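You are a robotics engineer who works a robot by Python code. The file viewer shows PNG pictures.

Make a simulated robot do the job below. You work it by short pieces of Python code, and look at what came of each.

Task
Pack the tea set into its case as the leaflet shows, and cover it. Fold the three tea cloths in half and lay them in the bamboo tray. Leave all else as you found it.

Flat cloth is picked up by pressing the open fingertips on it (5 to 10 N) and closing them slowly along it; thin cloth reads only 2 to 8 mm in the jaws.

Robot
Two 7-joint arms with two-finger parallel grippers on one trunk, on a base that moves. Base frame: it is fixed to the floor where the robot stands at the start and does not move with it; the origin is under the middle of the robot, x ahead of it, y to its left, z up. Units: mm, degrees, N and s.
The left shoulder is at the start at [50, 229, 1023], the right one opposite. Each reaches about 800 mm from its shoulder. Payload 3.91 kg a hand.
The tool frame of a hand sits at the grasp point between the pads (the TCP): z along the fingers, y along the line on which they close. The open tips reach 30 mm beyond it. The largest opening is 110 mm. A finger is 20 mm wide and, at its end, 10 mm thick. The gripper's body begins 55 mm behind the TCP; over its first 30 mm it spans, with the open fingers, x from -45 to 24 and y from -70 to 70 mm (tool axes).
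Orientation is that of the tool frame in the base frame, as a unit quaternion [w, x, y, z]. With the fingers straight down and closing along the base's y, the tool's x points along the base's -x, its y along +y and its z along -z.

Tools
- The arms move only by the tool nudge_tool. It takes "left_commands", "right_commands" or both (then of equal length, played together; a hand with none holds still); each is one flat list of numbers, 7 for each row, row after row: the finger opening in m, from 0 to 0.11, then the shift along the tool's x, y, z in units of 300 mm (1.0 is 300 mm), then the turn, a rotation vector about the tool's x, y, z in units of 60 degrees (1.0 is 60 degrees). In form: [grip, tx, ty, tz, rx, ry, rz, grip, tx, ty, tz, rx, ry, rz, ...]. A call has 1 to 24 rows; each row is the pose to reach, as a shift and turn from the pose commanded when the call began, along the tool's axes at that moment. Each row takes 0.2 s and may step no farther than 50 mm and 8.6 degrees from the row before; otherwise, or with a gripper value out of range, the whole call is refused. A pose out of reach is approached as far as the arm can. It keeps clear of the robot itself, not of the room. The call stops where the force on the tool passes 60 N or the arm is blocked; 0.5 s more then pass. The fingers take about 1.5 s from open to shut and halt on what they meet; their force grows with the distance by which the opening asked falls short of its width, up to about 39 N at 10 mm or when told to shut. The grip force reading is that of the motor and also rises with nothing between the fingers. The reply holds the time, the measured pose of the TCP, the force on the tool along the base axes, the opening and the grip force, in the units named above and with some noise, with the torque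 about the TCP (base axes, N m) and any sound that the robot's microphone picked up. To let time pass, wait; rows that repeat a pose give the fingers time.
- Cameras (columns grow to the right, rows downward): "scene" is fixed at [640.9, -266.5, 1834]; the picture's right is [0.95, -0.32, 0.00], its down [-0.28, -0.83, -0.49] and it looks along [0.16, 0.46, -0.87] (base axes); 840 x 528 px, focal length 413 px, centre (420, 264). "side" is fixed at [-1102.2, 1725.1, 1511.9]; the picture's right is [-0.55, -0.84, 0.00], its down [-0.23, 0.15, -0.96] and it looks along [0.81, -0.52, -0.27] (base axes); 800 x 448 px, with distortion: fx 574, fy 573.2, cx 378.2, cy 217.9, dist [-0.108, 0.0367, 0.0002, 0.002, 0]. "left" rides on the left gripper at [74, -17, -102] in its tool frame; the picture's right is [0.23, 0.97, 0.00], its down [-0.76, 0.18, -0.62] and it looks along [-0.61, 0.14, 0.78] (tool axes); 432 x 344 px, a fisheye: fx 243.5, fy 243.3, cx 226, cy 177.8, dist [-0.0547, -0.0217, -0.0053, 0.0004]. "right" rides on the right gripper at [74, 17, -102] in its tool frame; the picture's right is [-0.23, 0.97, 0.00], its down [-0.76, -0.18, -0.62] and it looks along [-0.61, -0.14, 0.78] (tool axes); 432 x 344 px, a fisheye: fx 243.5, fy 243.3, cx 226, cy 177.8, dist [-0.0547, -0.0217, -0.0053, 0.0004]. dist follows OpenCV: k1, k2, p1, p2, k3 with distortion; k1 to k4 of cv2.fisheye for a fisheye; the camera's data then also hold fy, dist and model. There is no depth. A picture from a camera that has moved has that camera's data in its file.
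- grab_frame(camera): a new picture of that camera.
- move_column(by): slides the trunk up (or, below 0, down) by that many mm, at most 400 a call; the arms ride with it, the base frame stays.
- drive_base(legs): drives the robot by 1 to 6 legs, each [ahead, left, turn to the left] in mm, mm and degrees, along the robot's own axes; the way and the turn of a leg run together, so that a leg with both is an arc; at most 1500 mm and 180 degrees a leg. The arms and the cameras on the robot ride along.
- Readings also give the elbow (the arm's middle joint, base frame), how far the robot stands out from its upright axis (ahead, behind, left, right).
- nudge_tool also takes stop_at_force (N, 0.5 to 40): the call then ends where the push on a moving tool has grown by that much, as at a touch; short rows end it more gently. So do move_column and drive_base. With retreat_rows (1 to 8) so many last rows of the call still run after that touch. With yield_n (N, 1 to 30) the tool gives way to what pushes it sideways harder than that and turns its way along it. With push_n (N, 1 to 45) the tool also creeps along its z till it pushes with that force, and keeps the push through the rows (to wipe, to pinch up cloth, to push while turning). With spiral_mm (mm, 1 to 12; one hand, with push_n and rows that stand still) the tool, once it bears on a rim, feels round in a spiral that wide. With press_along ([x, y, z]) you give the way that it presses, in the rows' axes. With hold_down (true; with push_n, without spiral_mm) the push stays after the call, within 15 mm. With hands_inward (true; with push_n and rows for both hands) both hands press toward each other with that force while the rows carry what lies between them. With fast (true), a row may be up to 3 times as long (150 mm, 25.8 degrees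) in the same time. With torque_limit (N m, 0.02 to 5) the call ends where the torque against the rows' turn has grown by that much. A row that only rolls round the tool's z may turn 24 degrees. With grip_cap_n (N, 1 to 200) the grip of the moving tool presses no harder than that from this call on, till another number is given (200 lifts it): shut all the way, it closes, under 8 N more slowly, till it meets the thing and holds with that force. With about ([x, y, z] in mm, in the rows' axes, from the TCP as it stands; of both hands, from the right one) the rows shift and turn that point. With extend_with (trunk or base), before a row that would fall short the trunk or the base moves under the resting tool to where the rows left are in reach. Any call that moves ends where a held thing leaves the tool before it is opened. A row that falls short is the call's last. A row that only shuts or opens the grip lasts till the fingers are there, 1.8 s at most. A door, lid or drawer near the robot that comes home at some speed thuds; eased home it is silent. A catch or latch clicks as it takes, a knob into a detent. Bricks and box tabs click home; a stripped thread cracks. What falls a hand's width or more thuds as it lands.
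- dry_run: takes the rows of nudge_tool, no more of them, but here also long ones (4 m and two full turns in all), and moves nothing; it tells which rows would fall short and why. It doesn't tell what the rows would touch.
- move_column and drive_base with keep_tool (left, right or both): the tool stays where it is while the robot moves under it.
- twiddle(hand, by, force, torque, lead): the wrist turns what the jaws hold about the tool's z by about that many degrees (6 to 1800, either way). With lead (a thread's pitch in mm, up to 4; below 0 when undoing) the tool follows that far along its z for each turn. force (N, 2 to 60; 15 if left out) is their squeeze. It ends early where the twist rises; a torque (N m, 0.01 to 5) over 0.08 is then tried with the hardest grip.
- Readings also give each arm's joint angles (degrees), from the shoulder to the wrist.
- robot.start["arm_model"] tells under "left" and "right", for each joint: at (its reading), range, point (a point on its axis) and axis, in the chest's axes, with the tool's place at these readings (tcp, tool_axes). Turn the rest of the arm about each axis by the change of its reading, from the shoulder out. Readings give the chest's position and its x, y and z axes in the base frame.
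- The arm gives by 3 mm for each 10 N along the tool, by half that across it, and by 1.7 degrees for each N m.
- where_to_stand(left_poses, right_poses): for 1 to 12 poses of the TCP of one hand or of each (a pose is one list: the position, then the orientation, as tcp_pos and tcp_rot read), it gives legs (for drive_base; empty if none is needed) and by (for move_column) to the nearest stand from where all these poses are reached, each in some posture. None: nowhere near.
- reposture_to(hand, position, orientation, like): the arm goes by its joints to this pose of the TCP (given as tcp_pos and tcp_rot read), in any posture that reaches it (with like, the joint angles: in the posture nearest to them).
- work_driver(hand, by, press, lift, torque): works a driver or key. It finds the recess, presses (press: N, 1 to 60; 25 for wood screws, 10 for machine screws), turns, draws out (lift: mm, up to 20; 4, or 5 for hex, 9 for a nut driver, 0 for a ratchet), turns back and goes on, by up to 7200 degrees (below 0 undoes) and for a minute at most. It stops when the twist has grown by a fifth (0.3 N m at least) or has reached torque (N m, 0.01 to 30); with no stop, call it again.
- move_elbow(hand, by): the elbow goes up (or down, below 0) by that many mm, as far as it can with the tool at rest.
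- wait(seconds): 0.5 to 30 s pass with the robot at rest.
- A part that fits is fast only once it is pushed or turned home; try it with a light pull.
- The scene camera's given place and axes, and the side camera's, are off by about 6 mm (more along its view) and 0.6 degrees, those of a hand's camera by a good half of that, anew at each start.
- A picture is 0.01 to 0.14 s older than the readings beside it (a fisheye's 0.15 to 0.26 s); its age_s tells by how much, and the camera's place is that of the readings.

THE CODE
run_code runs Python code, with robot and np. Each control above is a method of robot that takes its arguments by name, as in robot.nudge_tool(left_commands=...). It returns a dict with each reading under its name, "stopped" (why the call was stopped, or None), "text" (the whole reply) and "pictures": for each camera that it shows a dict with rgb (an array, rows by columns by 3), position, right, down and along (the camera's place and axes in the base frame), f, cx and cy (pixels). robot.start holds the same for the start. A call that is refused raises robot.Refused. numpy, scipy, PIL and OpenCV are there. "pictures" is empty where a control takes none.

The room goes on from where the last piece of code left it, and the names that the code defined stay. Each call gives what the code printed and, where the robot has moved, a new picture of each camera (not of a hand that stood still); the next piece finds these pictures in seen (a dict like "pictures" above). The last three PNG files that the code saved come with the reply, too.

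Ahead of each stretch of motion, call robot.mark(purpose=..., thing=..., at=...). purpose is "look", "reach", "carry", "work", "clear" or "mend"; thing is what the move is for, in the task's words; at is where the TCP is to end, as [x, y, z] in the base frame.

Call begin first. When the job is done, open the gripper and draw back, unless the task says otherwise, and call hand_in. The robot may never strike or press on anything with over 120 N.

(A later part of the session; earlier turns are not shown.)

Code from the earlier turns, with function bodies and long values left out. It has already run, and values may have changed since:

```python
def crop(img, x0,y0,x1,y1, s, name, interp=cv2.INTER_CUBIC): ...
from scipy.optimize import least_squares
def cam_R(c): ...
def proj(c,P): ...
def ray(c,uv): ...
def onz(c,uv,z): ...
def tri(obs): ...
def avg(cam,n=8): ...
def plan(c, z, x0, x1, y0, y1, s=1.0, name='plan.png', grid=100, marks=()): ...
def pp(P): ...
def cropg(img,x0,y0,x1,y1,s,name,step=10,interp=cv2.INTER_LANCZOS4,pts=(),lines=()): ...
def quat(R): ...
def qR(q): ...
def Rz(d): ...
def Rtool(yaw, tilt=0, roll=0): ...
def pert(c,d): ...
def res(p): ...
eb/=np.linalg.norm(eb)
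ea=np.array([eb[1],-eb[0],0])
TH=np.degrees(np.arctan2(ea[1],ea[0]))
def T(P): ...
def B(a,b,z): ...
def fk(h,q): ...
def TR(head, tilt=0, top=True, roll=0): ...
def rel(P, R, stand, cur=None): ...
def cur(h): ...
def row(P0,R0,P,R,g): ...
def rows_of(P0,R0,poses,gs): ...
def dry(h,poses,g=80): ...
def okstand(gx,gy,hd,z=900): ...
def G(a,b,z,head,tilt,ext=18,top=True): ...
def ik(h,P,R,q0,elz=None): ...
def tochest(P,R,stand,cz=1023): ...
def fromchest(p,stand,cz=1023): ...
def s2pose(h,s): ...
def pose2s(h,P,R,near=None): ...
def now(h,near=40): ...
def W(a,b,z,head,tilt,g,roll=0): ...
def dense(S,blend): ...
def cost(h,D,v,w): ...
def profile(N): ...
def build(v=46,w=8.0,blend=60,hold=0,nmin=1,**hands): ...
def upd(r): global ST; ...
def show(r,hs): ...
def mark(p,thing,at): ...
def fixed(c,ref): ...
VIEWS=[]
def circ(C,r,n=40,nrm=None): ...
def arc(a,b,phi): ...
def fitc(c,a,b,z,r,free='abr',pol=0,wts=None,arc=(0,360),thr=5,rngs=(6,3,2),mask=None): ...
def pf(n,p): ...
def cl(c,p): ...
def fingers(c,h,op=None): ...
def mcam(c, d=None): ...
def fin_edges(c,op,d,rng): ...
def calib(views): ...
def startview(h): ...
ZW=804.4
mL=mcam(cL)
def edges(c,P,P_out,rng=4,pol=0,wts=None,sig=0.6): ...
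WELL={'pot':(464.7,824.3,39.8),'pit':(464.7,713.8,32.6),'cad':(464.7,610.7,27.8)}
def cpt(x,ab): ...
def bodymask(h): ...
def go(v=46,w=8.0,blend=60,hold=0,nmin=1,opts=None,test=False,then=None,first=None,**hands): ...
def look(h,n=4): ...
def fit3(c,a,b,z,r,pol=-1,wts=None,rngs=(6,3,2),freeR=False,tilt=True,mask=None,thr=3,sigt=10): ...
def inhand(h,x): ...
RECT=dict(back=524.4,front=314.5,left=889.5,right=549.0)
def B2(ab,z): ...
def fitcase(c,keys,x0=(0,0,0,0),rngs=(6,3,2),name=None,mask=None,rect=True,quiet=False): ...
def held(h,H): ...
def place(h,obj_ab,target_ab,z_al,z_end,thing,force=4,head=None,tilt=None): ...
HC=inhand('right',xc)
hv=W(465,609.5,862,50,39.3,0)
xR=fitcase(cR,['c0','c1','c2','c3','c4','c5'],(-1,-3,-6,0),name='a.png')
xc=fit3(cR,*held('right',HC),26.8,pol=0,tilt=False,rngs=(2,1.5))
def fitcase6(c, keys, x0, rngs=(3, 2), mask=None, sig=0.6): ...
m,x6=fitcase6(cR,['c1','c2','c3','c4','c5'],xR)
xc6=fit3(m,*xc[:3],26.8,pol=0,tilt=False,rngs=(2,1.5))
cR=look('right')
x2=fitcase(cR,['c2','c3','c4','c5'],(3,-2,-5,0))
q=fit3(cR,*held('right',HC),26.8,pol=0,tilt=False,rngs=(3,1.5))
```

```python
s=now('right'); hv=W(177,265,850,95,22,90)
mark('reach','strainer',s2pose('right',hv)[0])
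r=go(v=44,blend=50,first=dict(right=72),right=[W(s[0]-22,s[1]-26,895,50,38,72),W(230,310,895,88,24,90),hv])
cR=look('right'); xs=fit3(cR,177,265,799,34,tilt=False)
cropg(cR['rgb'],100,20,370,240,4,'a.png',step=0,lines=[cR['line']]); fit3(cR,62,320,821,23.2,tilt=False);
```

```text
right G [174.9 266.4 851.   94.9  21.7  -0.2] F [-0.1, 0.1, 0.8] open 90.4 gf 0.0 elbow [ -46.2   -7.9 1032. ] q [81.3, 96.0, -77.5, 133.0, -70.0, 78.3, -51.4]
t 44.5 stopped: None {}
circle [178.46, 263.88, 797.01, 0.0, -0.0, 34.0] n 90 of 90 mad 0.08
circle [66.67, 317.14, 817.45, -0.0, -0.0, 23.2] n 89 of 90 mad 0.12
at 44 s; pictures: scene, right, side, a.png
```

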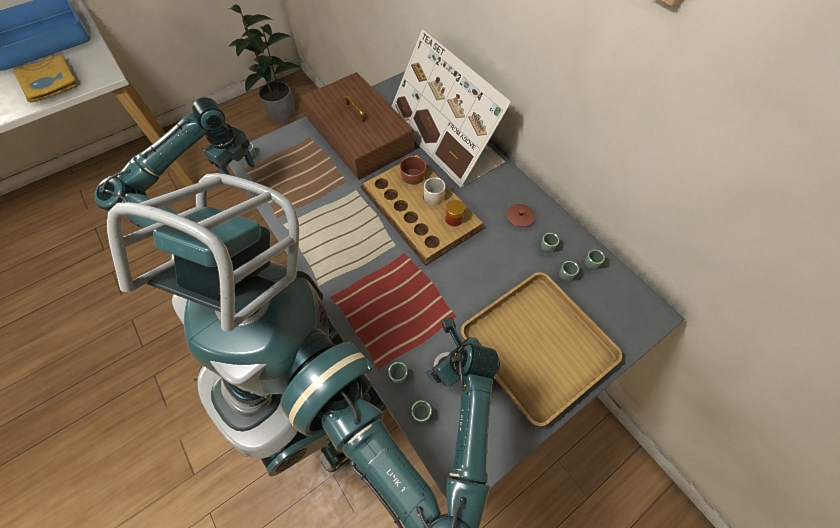

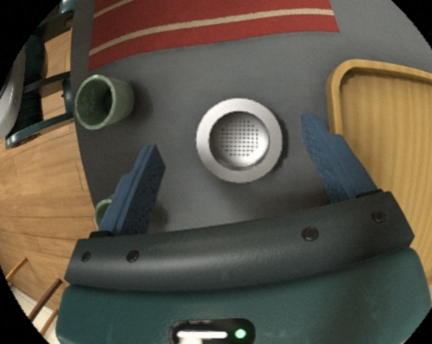

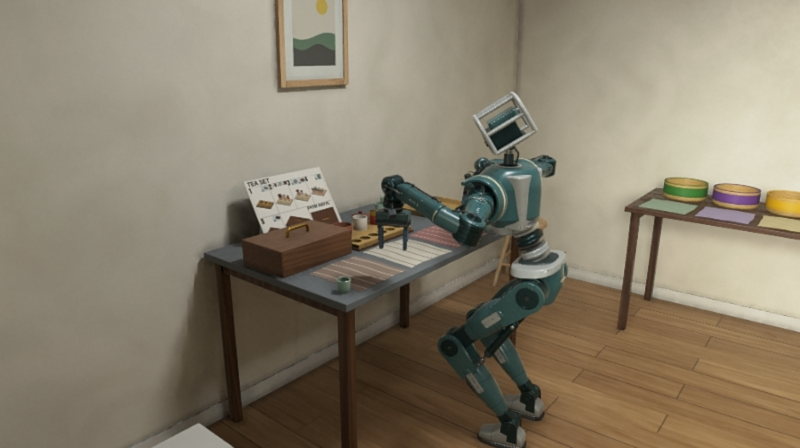

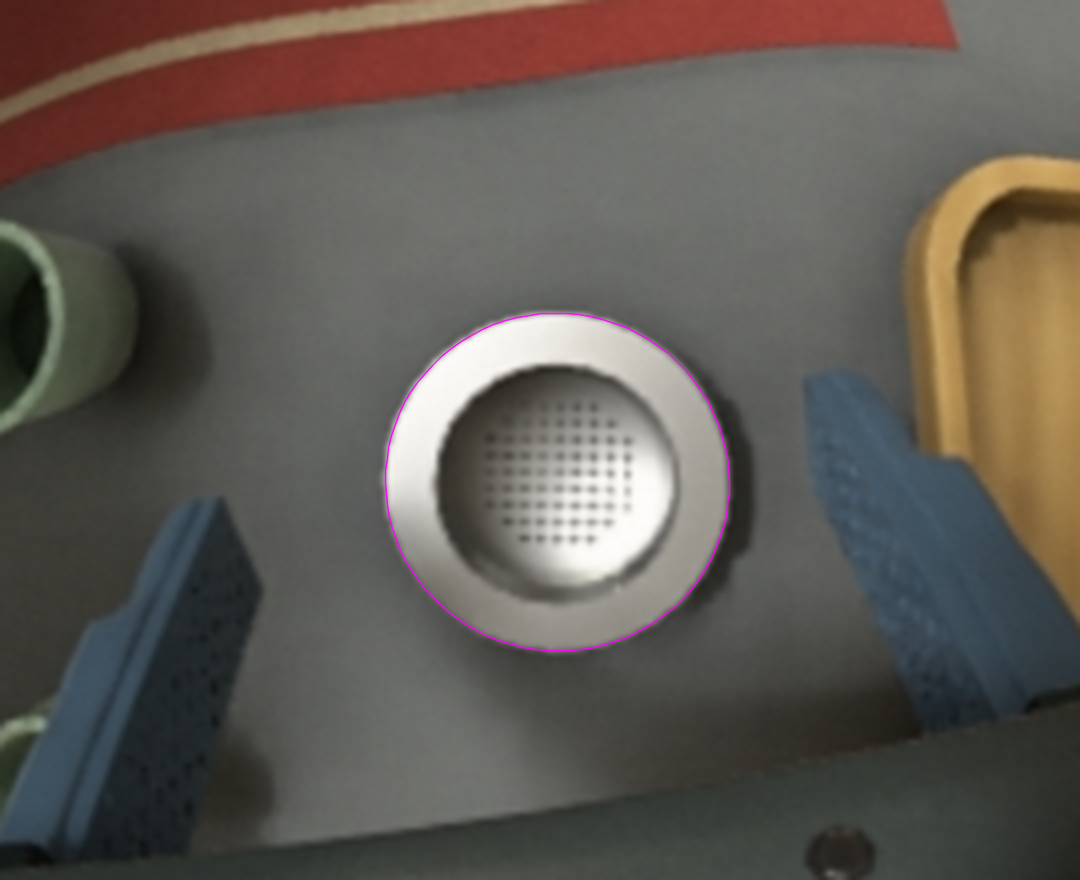

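```python
g=W(178.5,262.9,799.5,95,22,84)
mark('reach','strainer',s2pose('right',g)[0])
r=go(v=22,blend=20,hold=1,right=[W(178.5,262.9,825,95,22,86),g],then=dict(right=0),opts=dict(grip_cap_n=12))
cR=look('right'); xs=fit3(cR,178.5,263,797,34,tilt=False); HS=inhand('right',xs); print(HS); fit3(cR,178.5,263,797,34)
cropg(cR['rgb'],100,20,370,240,4,'a.png',step=0,lines=[cR['line']]);
```

```text
right G [178.6 262.9 799.7  94.8  21.9   0.4] F [-0.1, -0.2, 0.5] open 65.5 gf 10.8 elbow [ -41.5   -7.4 1030. ] q [75.0, 95.4, -83.1, 131.4, -76.1, 70.0, -55.1]
t 47.3 stopped: None {}
circle [177.91, 264.67, 797.82, 0.0, -0.0, 34.0] n 75 of 82 mad 0.09
[ 1.  -0.5 20.4]
circle [177.68, 264.71, 797.99, 0.16, -1.96, 34.0] n 77 of 82 mad 0.08
at 47 s; pictures: scene, right, side, a.png
```

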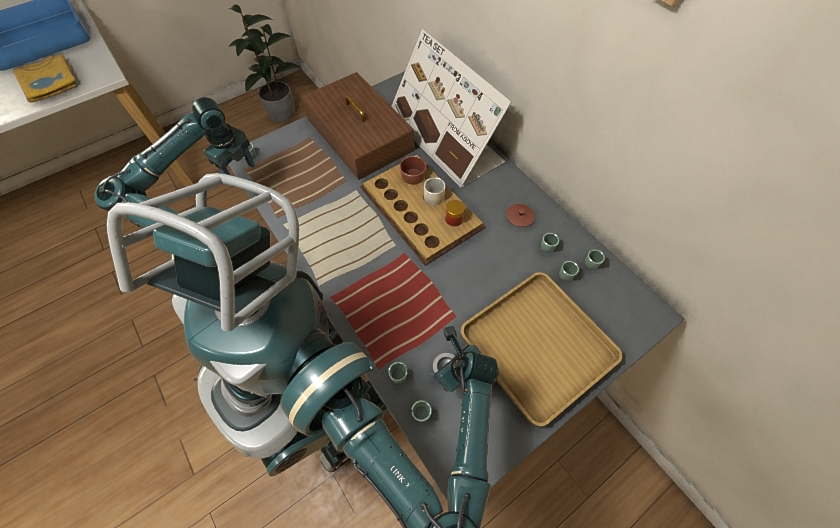

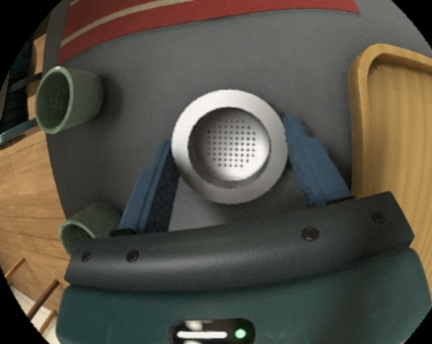

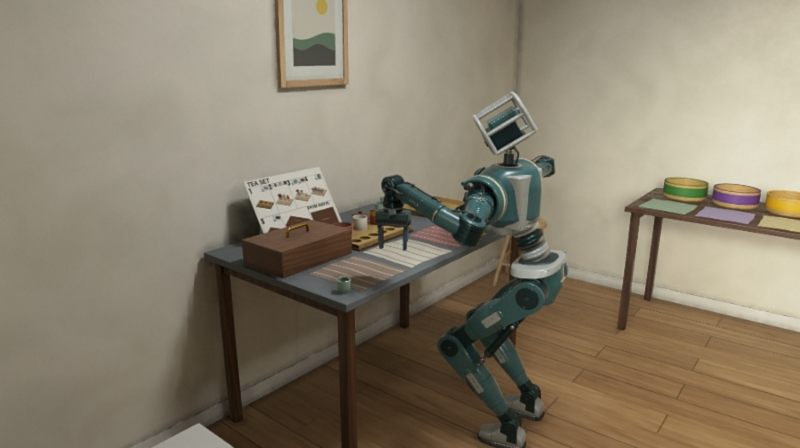

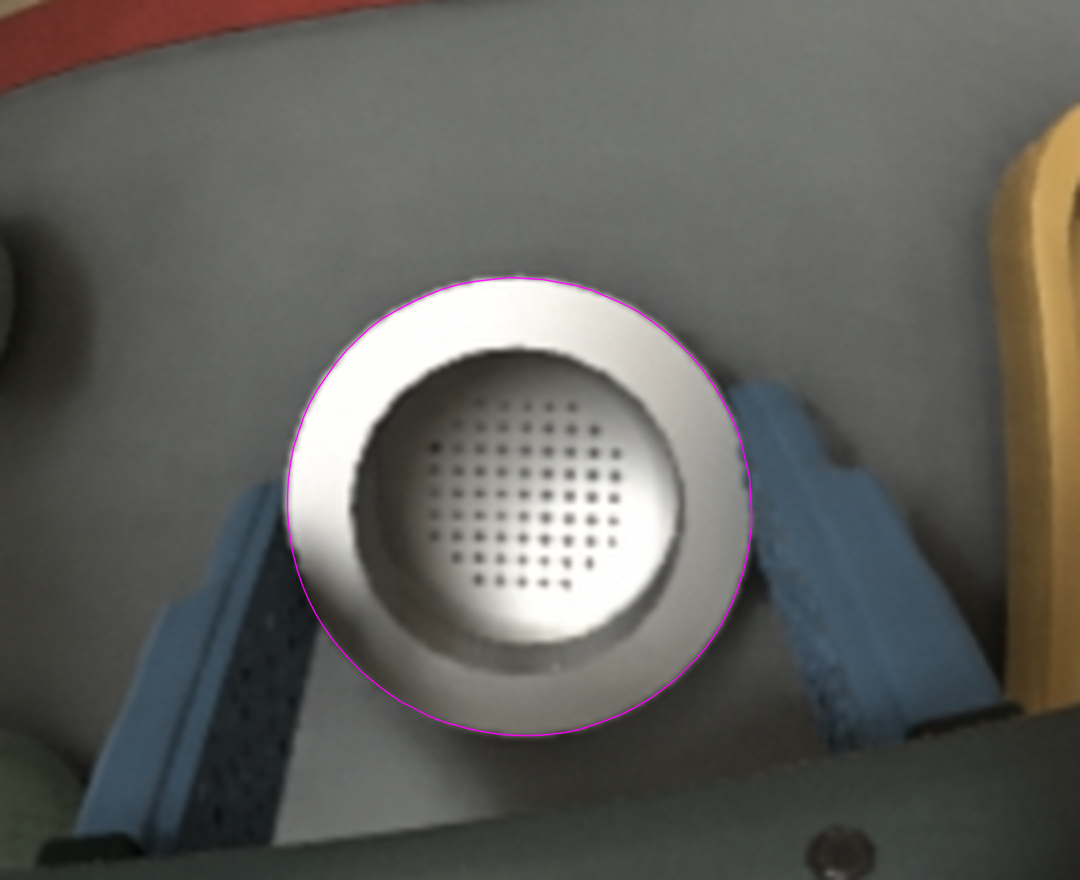

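```python
hv=W(441,682,898,50,22,0)
mark('carry','strainer',s2pose('right',hv)[0])
r=go(v=42,blend=50,right=[W(185,272,870,93,22,0),W(340,530,905,62,22,0),hv])
cR=look('right',6); xR=fitcase(cR,['c2','c3','c4','c5'],(0,-3,-6,0))
xs=fit3(cR,*held('right',HS),34,pol=0,tilt=False,rngs=(3,1.5)); l1=cR['line']; print(inhand('right',xs),HS)
ctr=proj(cR,B(*xs[:3]))[0]
xq=fit3(cR,*cpt(xR,WELL['pit'][:2]),ZW+xR[2]+53.5,32,tilt=False,mask=lambda e:np.linalg.norm(e-ctr,axis=1)>62); print(cpt(xR,WELL['pit'][:2]),ZW+xR[2])
cropg(cR['rgb'],100,20,370,240,4,'a.png',step=0,lines=[cR['line'],l1]);
```

```text
right G [440.6 681.3 899.1  50.1  22.2  -0.3] F [-0.3, 0.0, -0.3] open 65.5 gf 11.1 elbow [ 225.8  372.1 1054. ] q [94.9, -1.7, -84.6, 50.9, -94.0, 75.4, 10.9]
t 51.0 stopped: None {}
case [1.83, -1.06, -5.28, 0.36, 0.14] {'c2': (16, -0.4), 'c3': (37, 0.1), 'c4': (60, -0.0), 'c5': (60, -0.0), 'back': (46, 0.1), 'front': (29, -0.1), 'left': (21, 0.7), 'right': (10, 0.1)}
circle [441.48, 683.09, 896.62, -0.0, 0.0, 34.0] n 76 of 79 mad 0.08
[ 0.9 -0.5 21.1] [ 1.  -0.5 20.4]
circle [466.62, 712.82, 852.71, -0.0, 0.0, 32.0] n 54 of 54 mad 0.09
[466.6 713. ] 799.1168313959139
at 51 s; pictures: scene, right, side, a.png
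```

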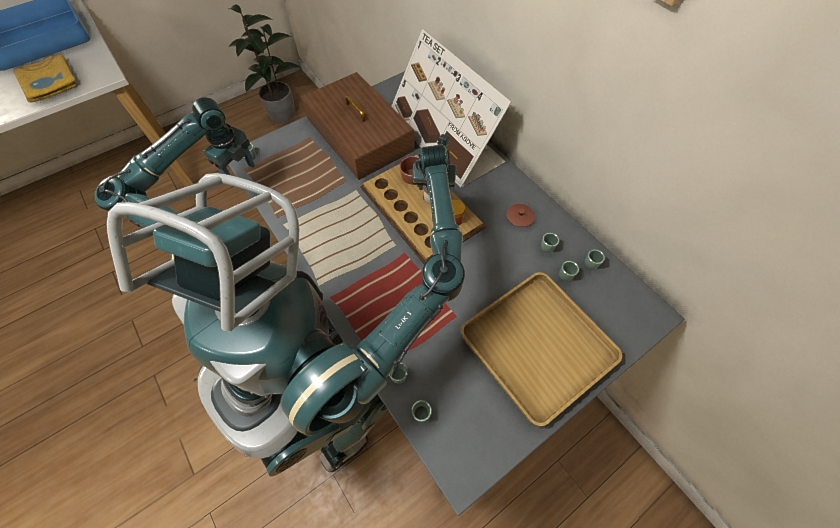

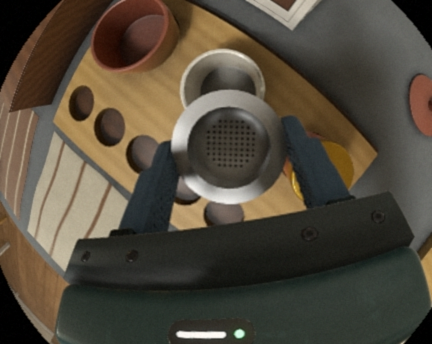

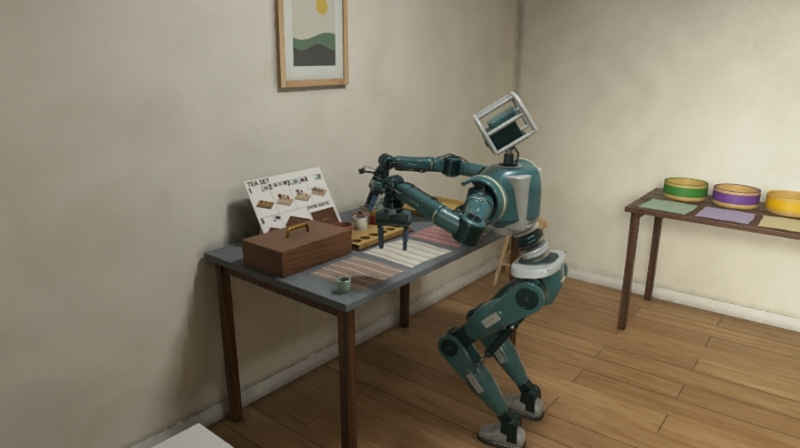

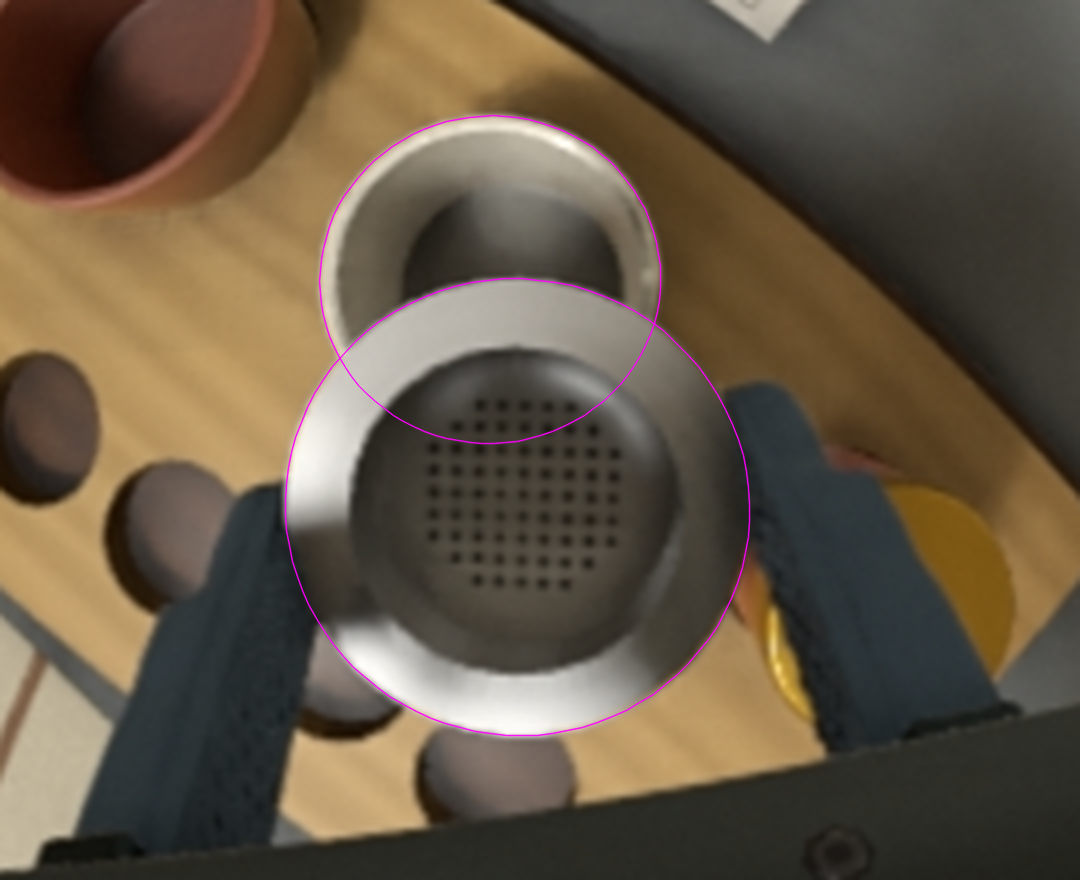

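```python
s=now('right'); d=np.array([464.5,711.3])-xs[:2]; hv=W(s[0]+d[0],s[1]+d[1],883,50,22,0)
mark('carry','strainer',s2pose('right',hv)[0])
r=go(v=16,blend=15,hold=1,right=[W(hv[0]-2,hv[1]-2.4,893,50,22,0),hv])
cR=look('right',6); xR=fitcase(cR,['c2','c3','c4','c5'],(0,-2,-6,0)); m,x6=fitcase6(cR,['c2','c3','c4','c5'],xR)
xs=fit3(cR,*held('right',HS),34,pol=0,tilt=False,rngs=(3,1.5)); l1=cR['line']; xs6=fit3(m,*xs[:3],34,pol=0,tilt=False,rngs=(3,1.5))
print(cpt(xR,WELL['pit'][:2])-xs[:2],cpt(x6,WELL['pit'][:2])-xs6[:2])
cropg(cR['rgb'],100,20,370,240,4,'a.png',step=0,lines=[proj(cR,circ(B(*cpt(xR,WELL['pit'][:2]),ZW+xR[2]+53.5),32))]);
```

```text
right G [464.  709.4 882.5  49.9  22.    0.3] F [-0.3, 0.1, -0.3] open 65.5 gf 10.9 elbow [ 202.8  436.7 1047. ] q [93.7, -14.4, -83.7, 26.7, -92.5, 73.6, -1.0]
t 52.2 stopped: None {}
case [-0.29, -1.65, -8.31, 0.14, 0.27] {'c2': (27, 0.3), 'c3': (14, 0.1), 'c4': (60, -0.1), 'c5': (60, -0.1), 'back': (56, -0.0), 'front': (23, 0.1), 'left': (28, 0.3)}
case6 [-0.18, -2.35, -8.57, 0.13, 0.26, -0.16, -0.02] {'c2': (27, 0.2), 'c3': (18, 0.2), 'c4': (60, -0.1), 'c5': (60, -0.1), 'back': (64, 0.0), 'front': (27, 0.1), 'left': (35, 0.1)}
circle [464.59, 711.47, 880.18, -0.0, 0.0, 34.0] n 82 of 84 mad 0.08
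circle [464.64, 711.06, 880.19, -0.0, 0.0, 34.0] n 82 of 84 mad 0.08
[-0.2  0.8] [-0.1  0.5]
at 52 s; pictures: scene, right, side, a.png
```

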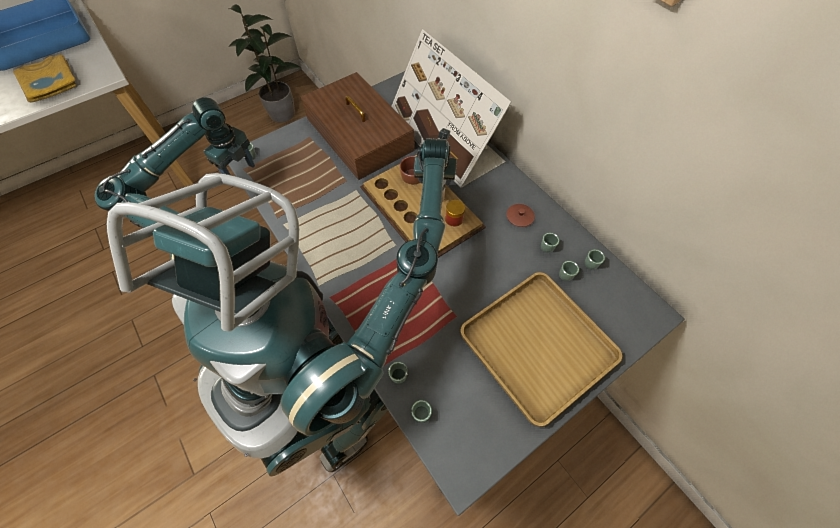

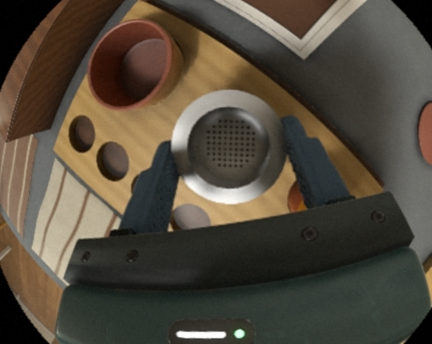

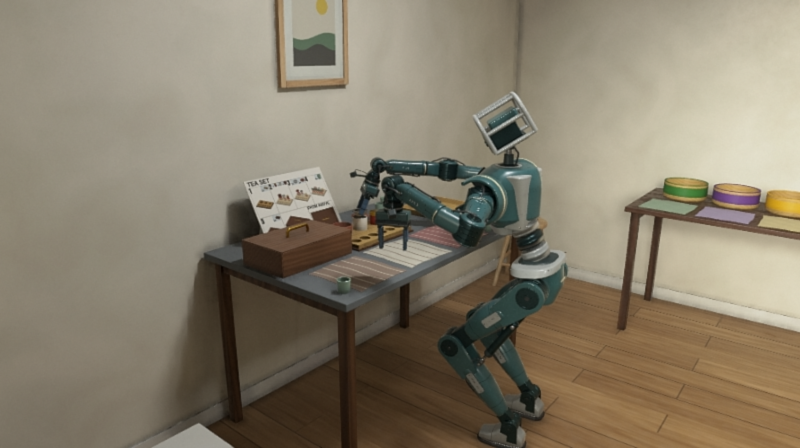

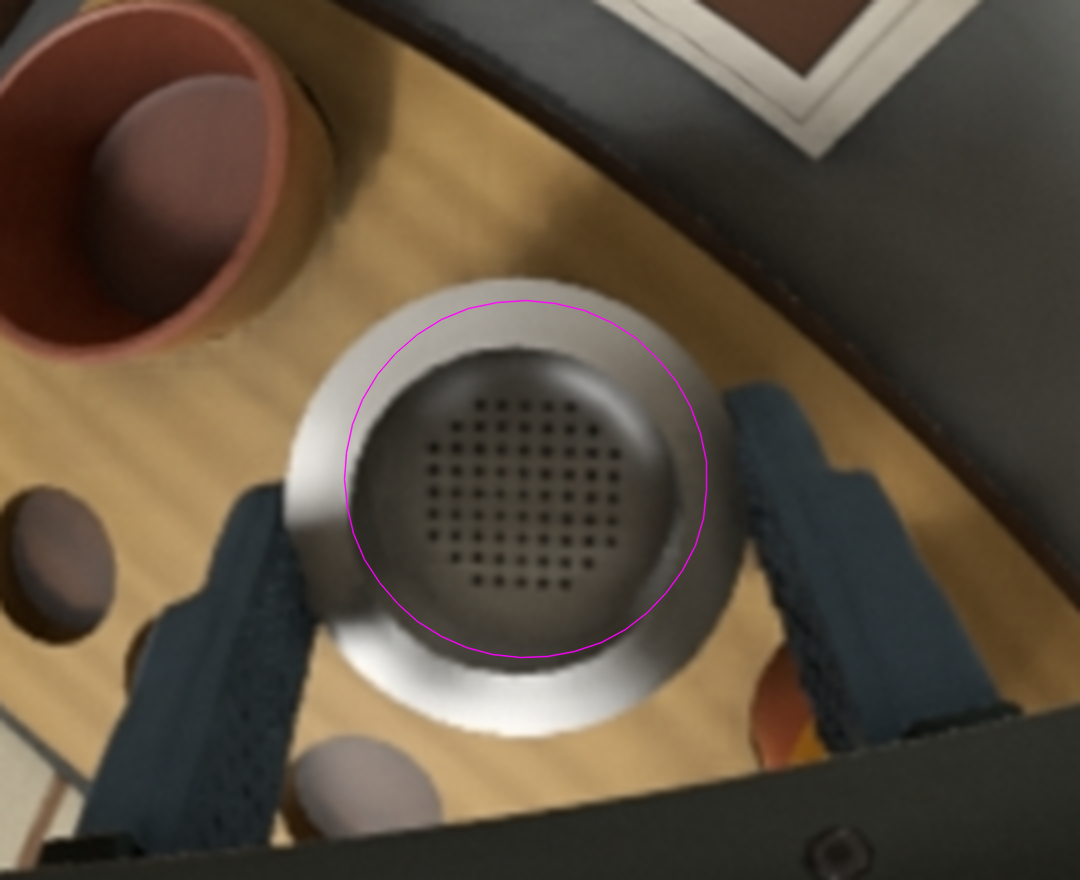

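```python
r=place('right',(0,0),(-0.2,0.5),875,849,'strainer',force=3)
cR=look('right'); x2=fitcase(cR,['c3','c4','c5'],(0,-2,-7,0)); q=fit3(cR,*held('right',HS),34,pol=0,rngs=(3,1.5)); print('flange over insert',q[2]-ZW-x2[2],q[:2]-cpt(x2,WELL['pit'][:2]))
```

```text
shift [-0.2  0.5]
right G [463.5 709.7 855.3  49.9  22.   -0.2] F [0.0, 0.3, -0.4] open 65.4 gf 10.6 elbow [ 205.7  433.  1032.9] q [91.1, -13.5, -85.2, 29.1, -93.8, 71.1, 0.4]
t 54.4 stopped: stopped in row 9 (right hand): the force on the tool changed by as much as was asked; the commanded pose now lies on the row's line, as far along as the tool got {}
case [-1.3, -2.42, -5.22, 0.18, 0.27] {'c3': (22, 0.2), 'c4': (60, -0.1), 'c5': (60, -0.0), 'back': (48, 0.0), 'front': (23, 0.0), 'left': (22, 0.3)}
circle [464.34, 712.07, 853.36, -1.34, 0.73, 34.0] n 84 of 86 mad 0.08
flange over insert 54.175249025554606 [0.9 0.6]
at 54 s; pictures: scene, right, side
```

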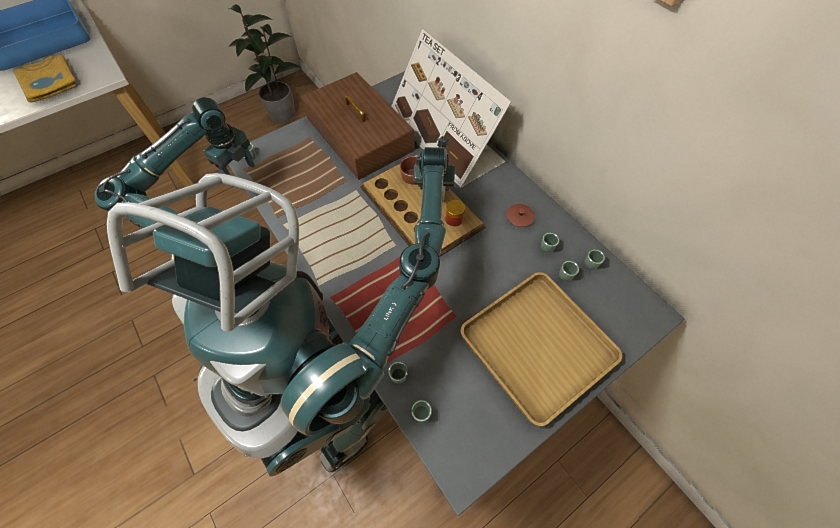

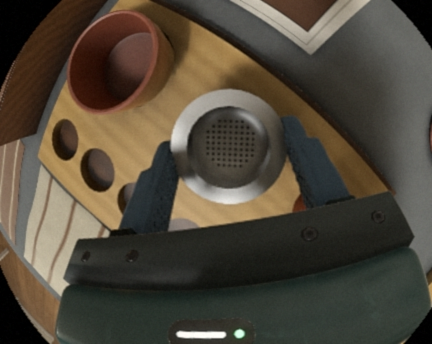

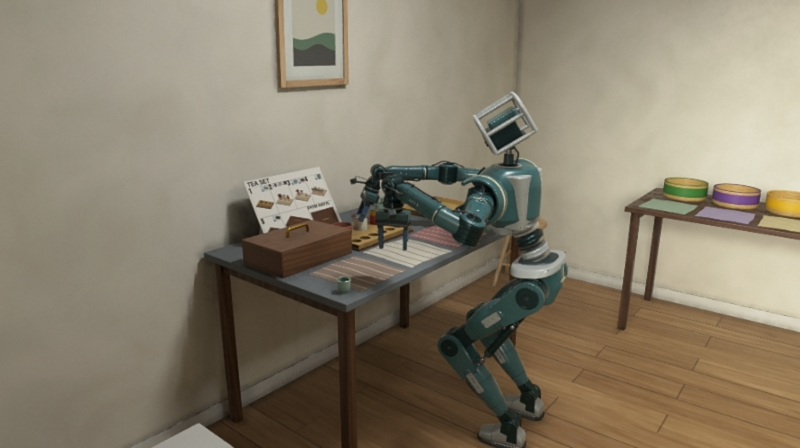

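```python
s=now('right'); hv=W(555,530,895,14,25,50)
mark('reach','teapot lid',s2pose('right',hv)[0])
r=go(v=40,blend=40,first=dict(right=82),right=[W(s[0]-4,s[1]-5,905,48,22,82),hv])
print(arc(-224,495,48))
r=upd(robot.drive_base(legs=[arc(-224,495,48)],keep_tool='right')); show(r,['left','right'])
x,y,hd=r['robot x, y, heading']; print(T([x,y,0]),hd-TH)
cR=look('right'); xl=fit3(cR,647,508,785,42.5,wts=[1,-.5,-.5],tilt=False)
cropg(cR['rgb'],120,0,340,150,5,'a.png',step=0,lines=[cR['line']]);
```

```text
right G [555.4 529.2 895.8  13.8  24.8   0. ] F [0.1, -0.3, -0.2] open 55.3 gf 0.0 elbow [ 233.1  327.3 1056. ] q [95.5, 6.7, -88.8, 39.9, -99.5, 73.3, 28.6]
t 56.9 stopped: None {}
[-71.2, 9.7, 40.08]
left G [-440.4 1010.1  905.5  -25.9    0.1   -0.3] F [-1.5, 1.5, 0.5] open 70.5 gf 0.1 elbow [-643.   814.2 1010. ] q [101.0, 110.7, -79.9, 118.4, 96.8, -110.0, -66.0]
right G [555.7 539.2 896.2  14.6  25.    0. ] F [0.1, 0.3, -0.5] open 49.2 gf 0.0 elbow [ 278.7  289.2 1044.8] q [99.9, 69.7, -92.5, 74.7, -104.3, 78.1, 39.7]
t 63.2 stopped: None {}
[-222.1  497.1    0. ] 48.61838535310057
circle [649.36, 508.15, 790.19, -0.0, -0.0, 42.5] n 90 of 90 mad 0.11
at 63 s; pictures: scene, right, left, side, a.png
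```

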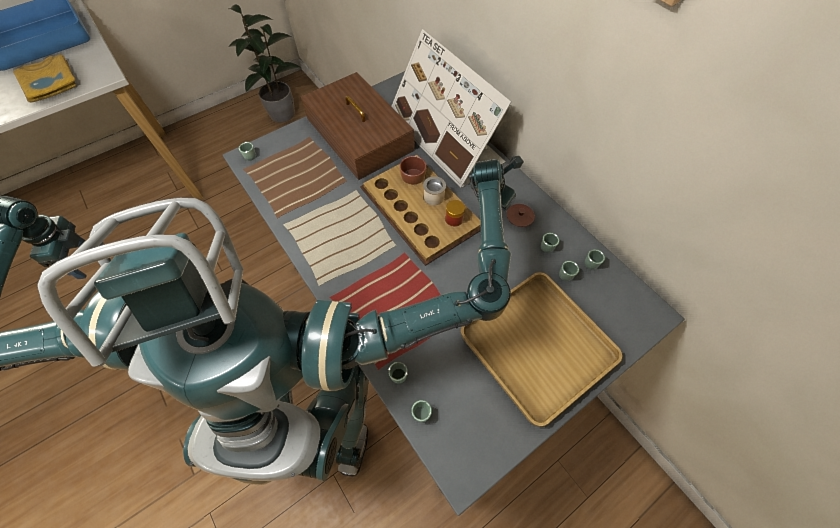

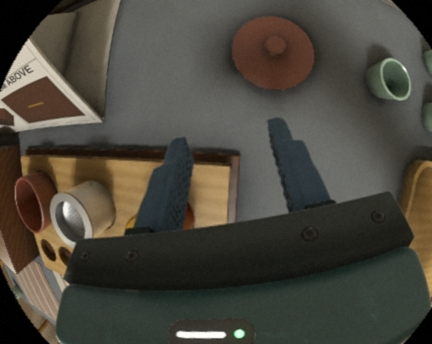

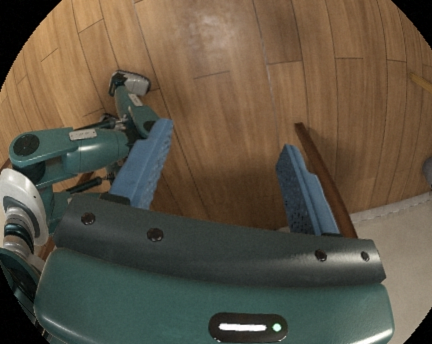

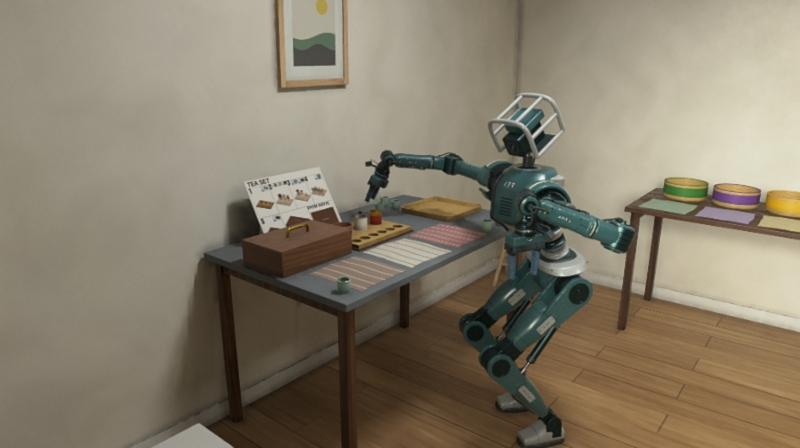

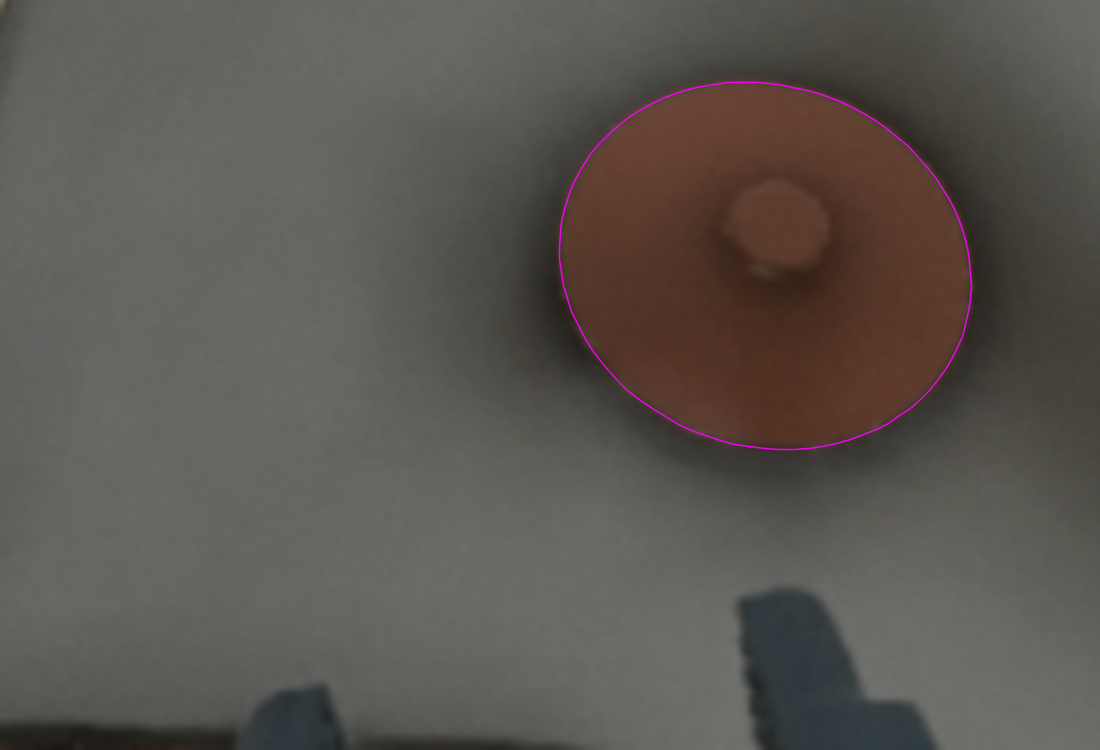

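```python
hv=W(648,508,828,12,26,40)
mark('reach','teapot lid',s2pose('right',hv)[0])
r=go(v=36,blend=30,hold=1,right=[W(635,511,865,12,26,42),hv])
cR=look('right'); xl=fit3(cR,649,508,789,42.5,wts=[1,-.5,-.5],tilt=False); l1=cR['line']
xk=fit3(cR,xl[0],xl[1],xl[2]+18,9,wts=[1,1,1],tilt=False,freeR=True,thr=0.7,rngs=(4,2))
cropg(cR['rgb'],140,60,330,230,5,'a.png',step=0,lines=[cR['line'],l1])
cropg(mL['rgb'],255,175,315,215,16,'b.png',step=5)
v=[v for v in VIEWS if v['hand']=='left'][-1]; cropg(v['rgb'],10,128,60,175,16,'c.png',step=5);
```

```text
right G [647.7 507.6 827.6  12.1  26.    0.3] F [0.2, 0.3, -0.5] open 39.1 gf 0.0 elbow [ 292.   349.1 1021. ] q [89.2, 58.6, -90.9, 41.3, -98.0, 64.1, 21.3]
t 64.9 stopped: None {}
circle [647.97, 507.37, 786.6, -0.0, 0.0, 42.5] n 62 of 63 mad 0.06
circle [648.8, 507.5, 804.6, -0.0, 0.0, 8.42] n 49 of 73 mad 0.24
at 65 s; pictures: scene, right, side, a.png, b.png, c.png
```

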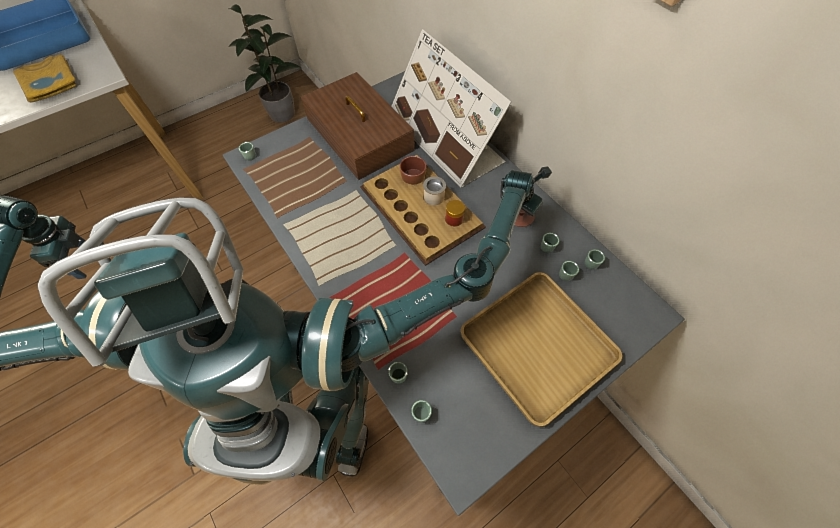

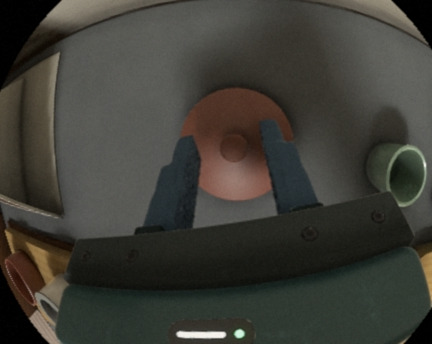

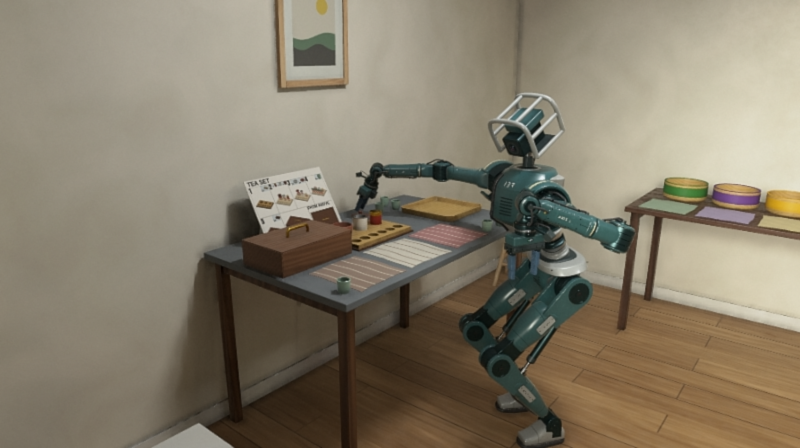

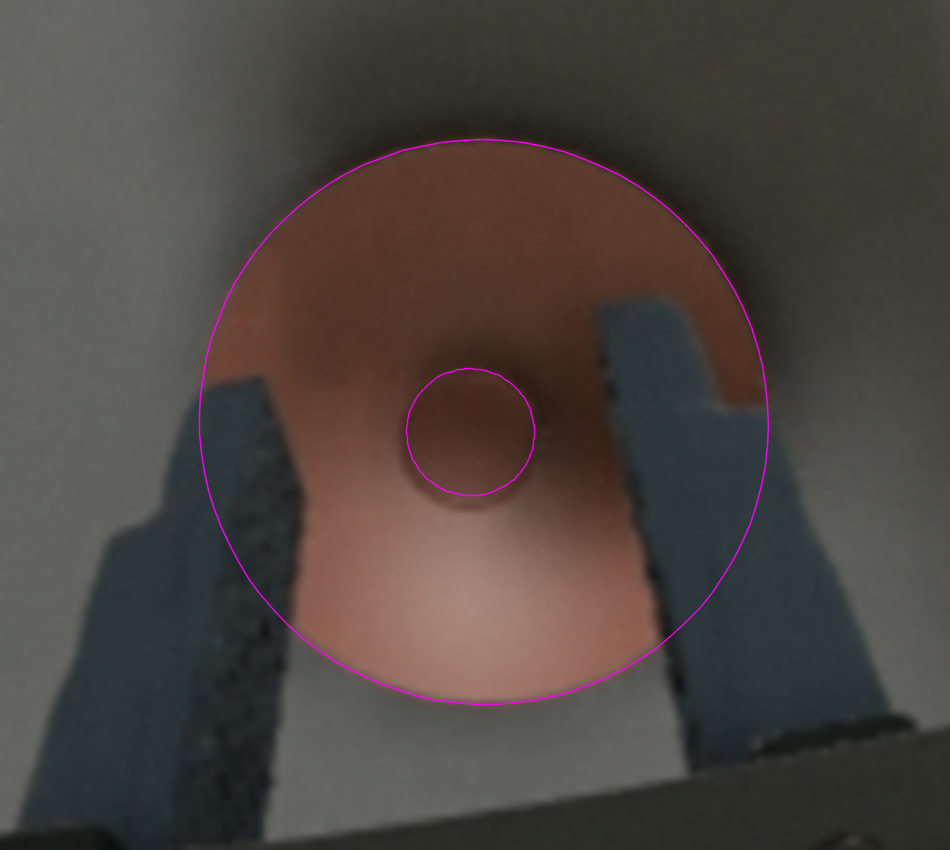

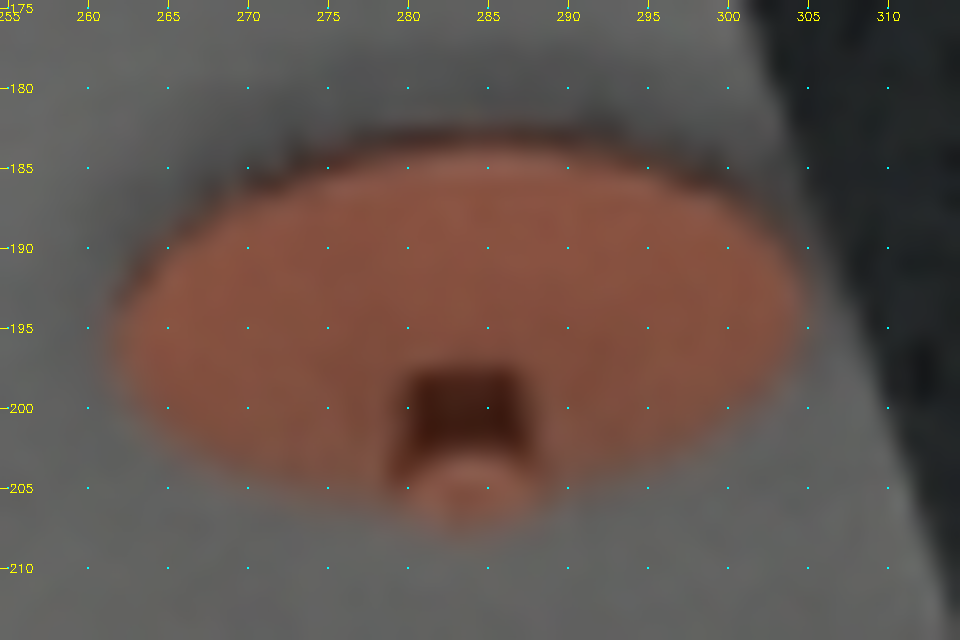

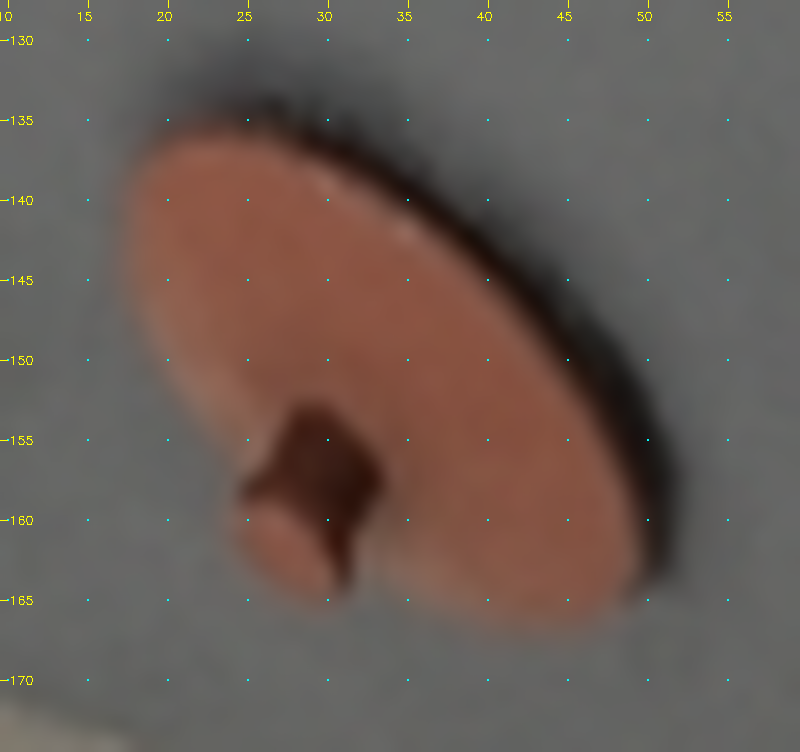

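```python
g=W(648,507.2,810,12,26,34)
mark('reach','teapot lid',s2pose('right',g)[0])
r=go(v=10,hold=1,right=[g],then=dict(right=0),opts=dict(grip_cap_n=18))
cR=look('right'); xl=fit3(cR,648,507.4,786.6,42.5,wts=[1,-.5,-.5],tilt=False); HL=inhand('right',xl); print(HL); fit3(cR,*xl[:3],42.5,wts=[1,-.5,-.5])
cropg(cR['rgb'],140,60,330,230,5,'a.png',step=0,lines=[cR['line']]);
```

```text
right G [648.4 507.7 810.1  11.8  26.   -0.1] F [0.2, 0.2, -0.6] open 17.5 gf 18.7 elbow [ 293.   351.9 1014.1] q [87.1, 58.1, -91.0, 40.6, -97.9, 62.2, 22.0]
t 67.4 stopped: None {}
circle [647.67, 508.32, 786.32, -0.0, 0.0, 42.5] n 68 of 68 mad 0.06
[-10.9  -0.8  39.1]
circle [647.8, 508.41, 786.28, -0.45, 0.79, 42.5] n 68 of 68 mad 0.06
at 67 s; pictures: scene, right, side, a.png
```

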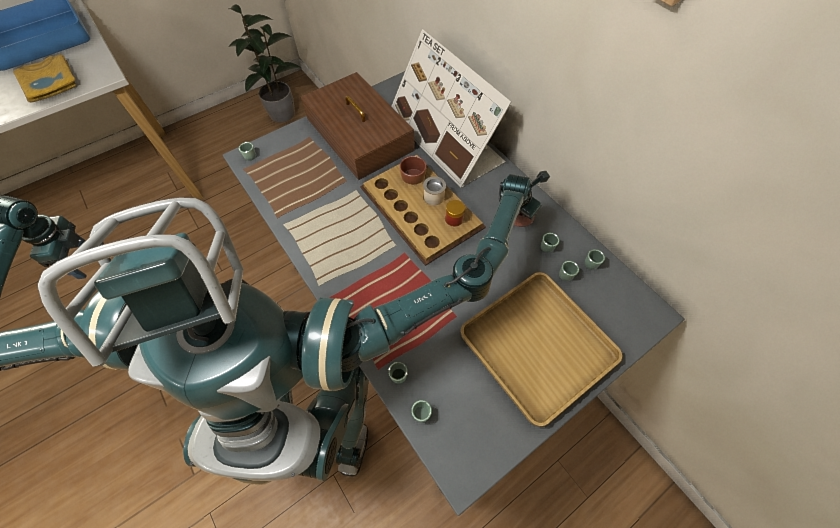

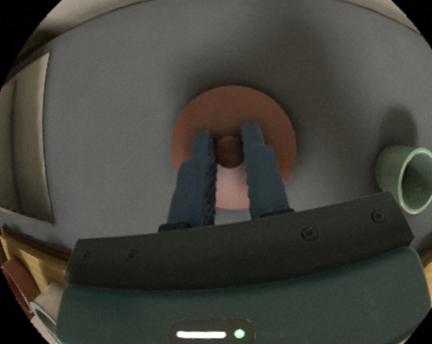

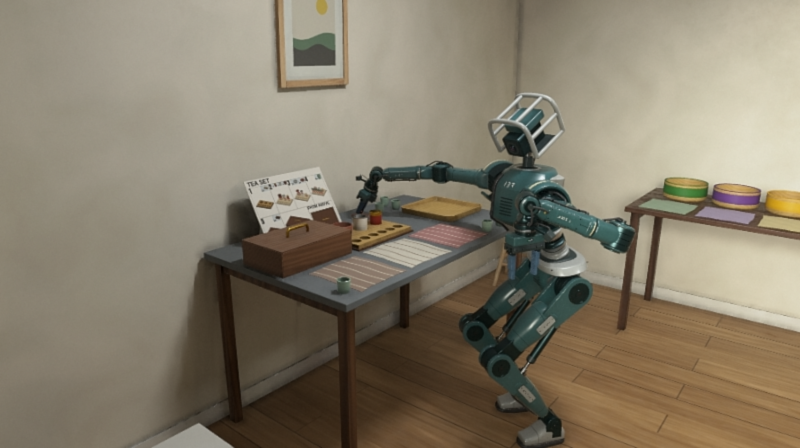

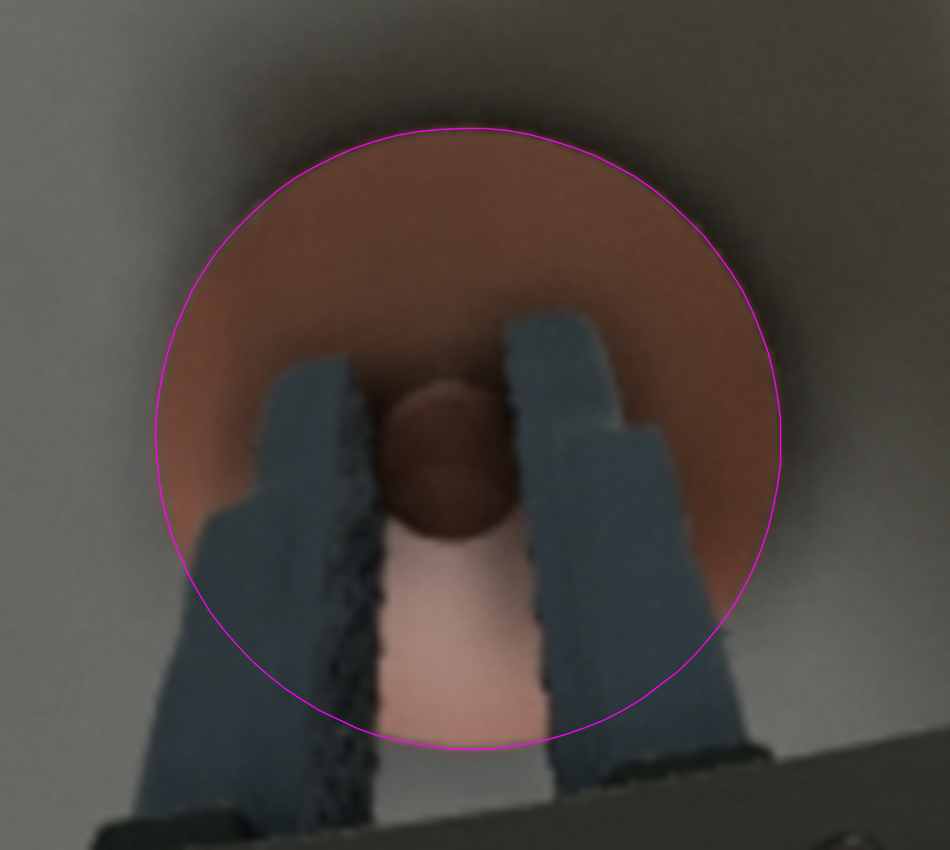

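```python
hv=W(452,808,897,45,26,0)
mark('carry','teapot lid',s2pose('right',hv)[0])
r=go(v=40,blend=45,right=[W(635,512,905,13,26,0),W(480,660,915,32,26,0),W(450,790,912,45,26,0),hv])
cR=look('right',6); xR=fitcase(cR,['c2','c3','c4','c5'],(0,-2,-6,0))
xl=fit3(cR,*held('right',HL),42.5,pol=0,rngs=(3,1.5)); l1=cR['line']; print(inhand('right',xl),HL)
ctr=proj(cR,B(*xl[:3]))[0]; print(cpt(xR,WELL['pot'][:2]),ZW+xR[2])
cropg(cR['rgb'],100,20,370,240,4,'a.png',step=0,lines=[l1,proj(cR,circ(B(*cpt(xR,WELL['pot'][:2]),ZW+xR[2]+42.5),42))]);
```

```text
right G [451.4 807.4 895.8  44.8  26.1  -0. ] F [0.0, -0.1, -0.9] open 17.5 gf 19.1 elbow [ 282.8  462.6 1051.1] q [95.7, 37.2, -89.1, 61.9, -100.7, 73.1, 29.9]
t 70.5 stopped: None {}
case [2.37, -1.84, -3.71, 0.07, 0.14] {'c4': (7, 0.3), 'c5': (50, -0.0), 'back': (46, -0.0), 'front': (9, -0.2), 'left': (40, 0.1)}
circle [450.82, 807.85, 871.72, -1.44, 0.96, 42.5] n 67 of 69 mad 0.09
[-10.7  -0.7  39.6] [-10.9  -0.8  39.1]
[466.9 822.5] 800.690074417465
at 70 s; pictures: scene, right, side, a.png
```

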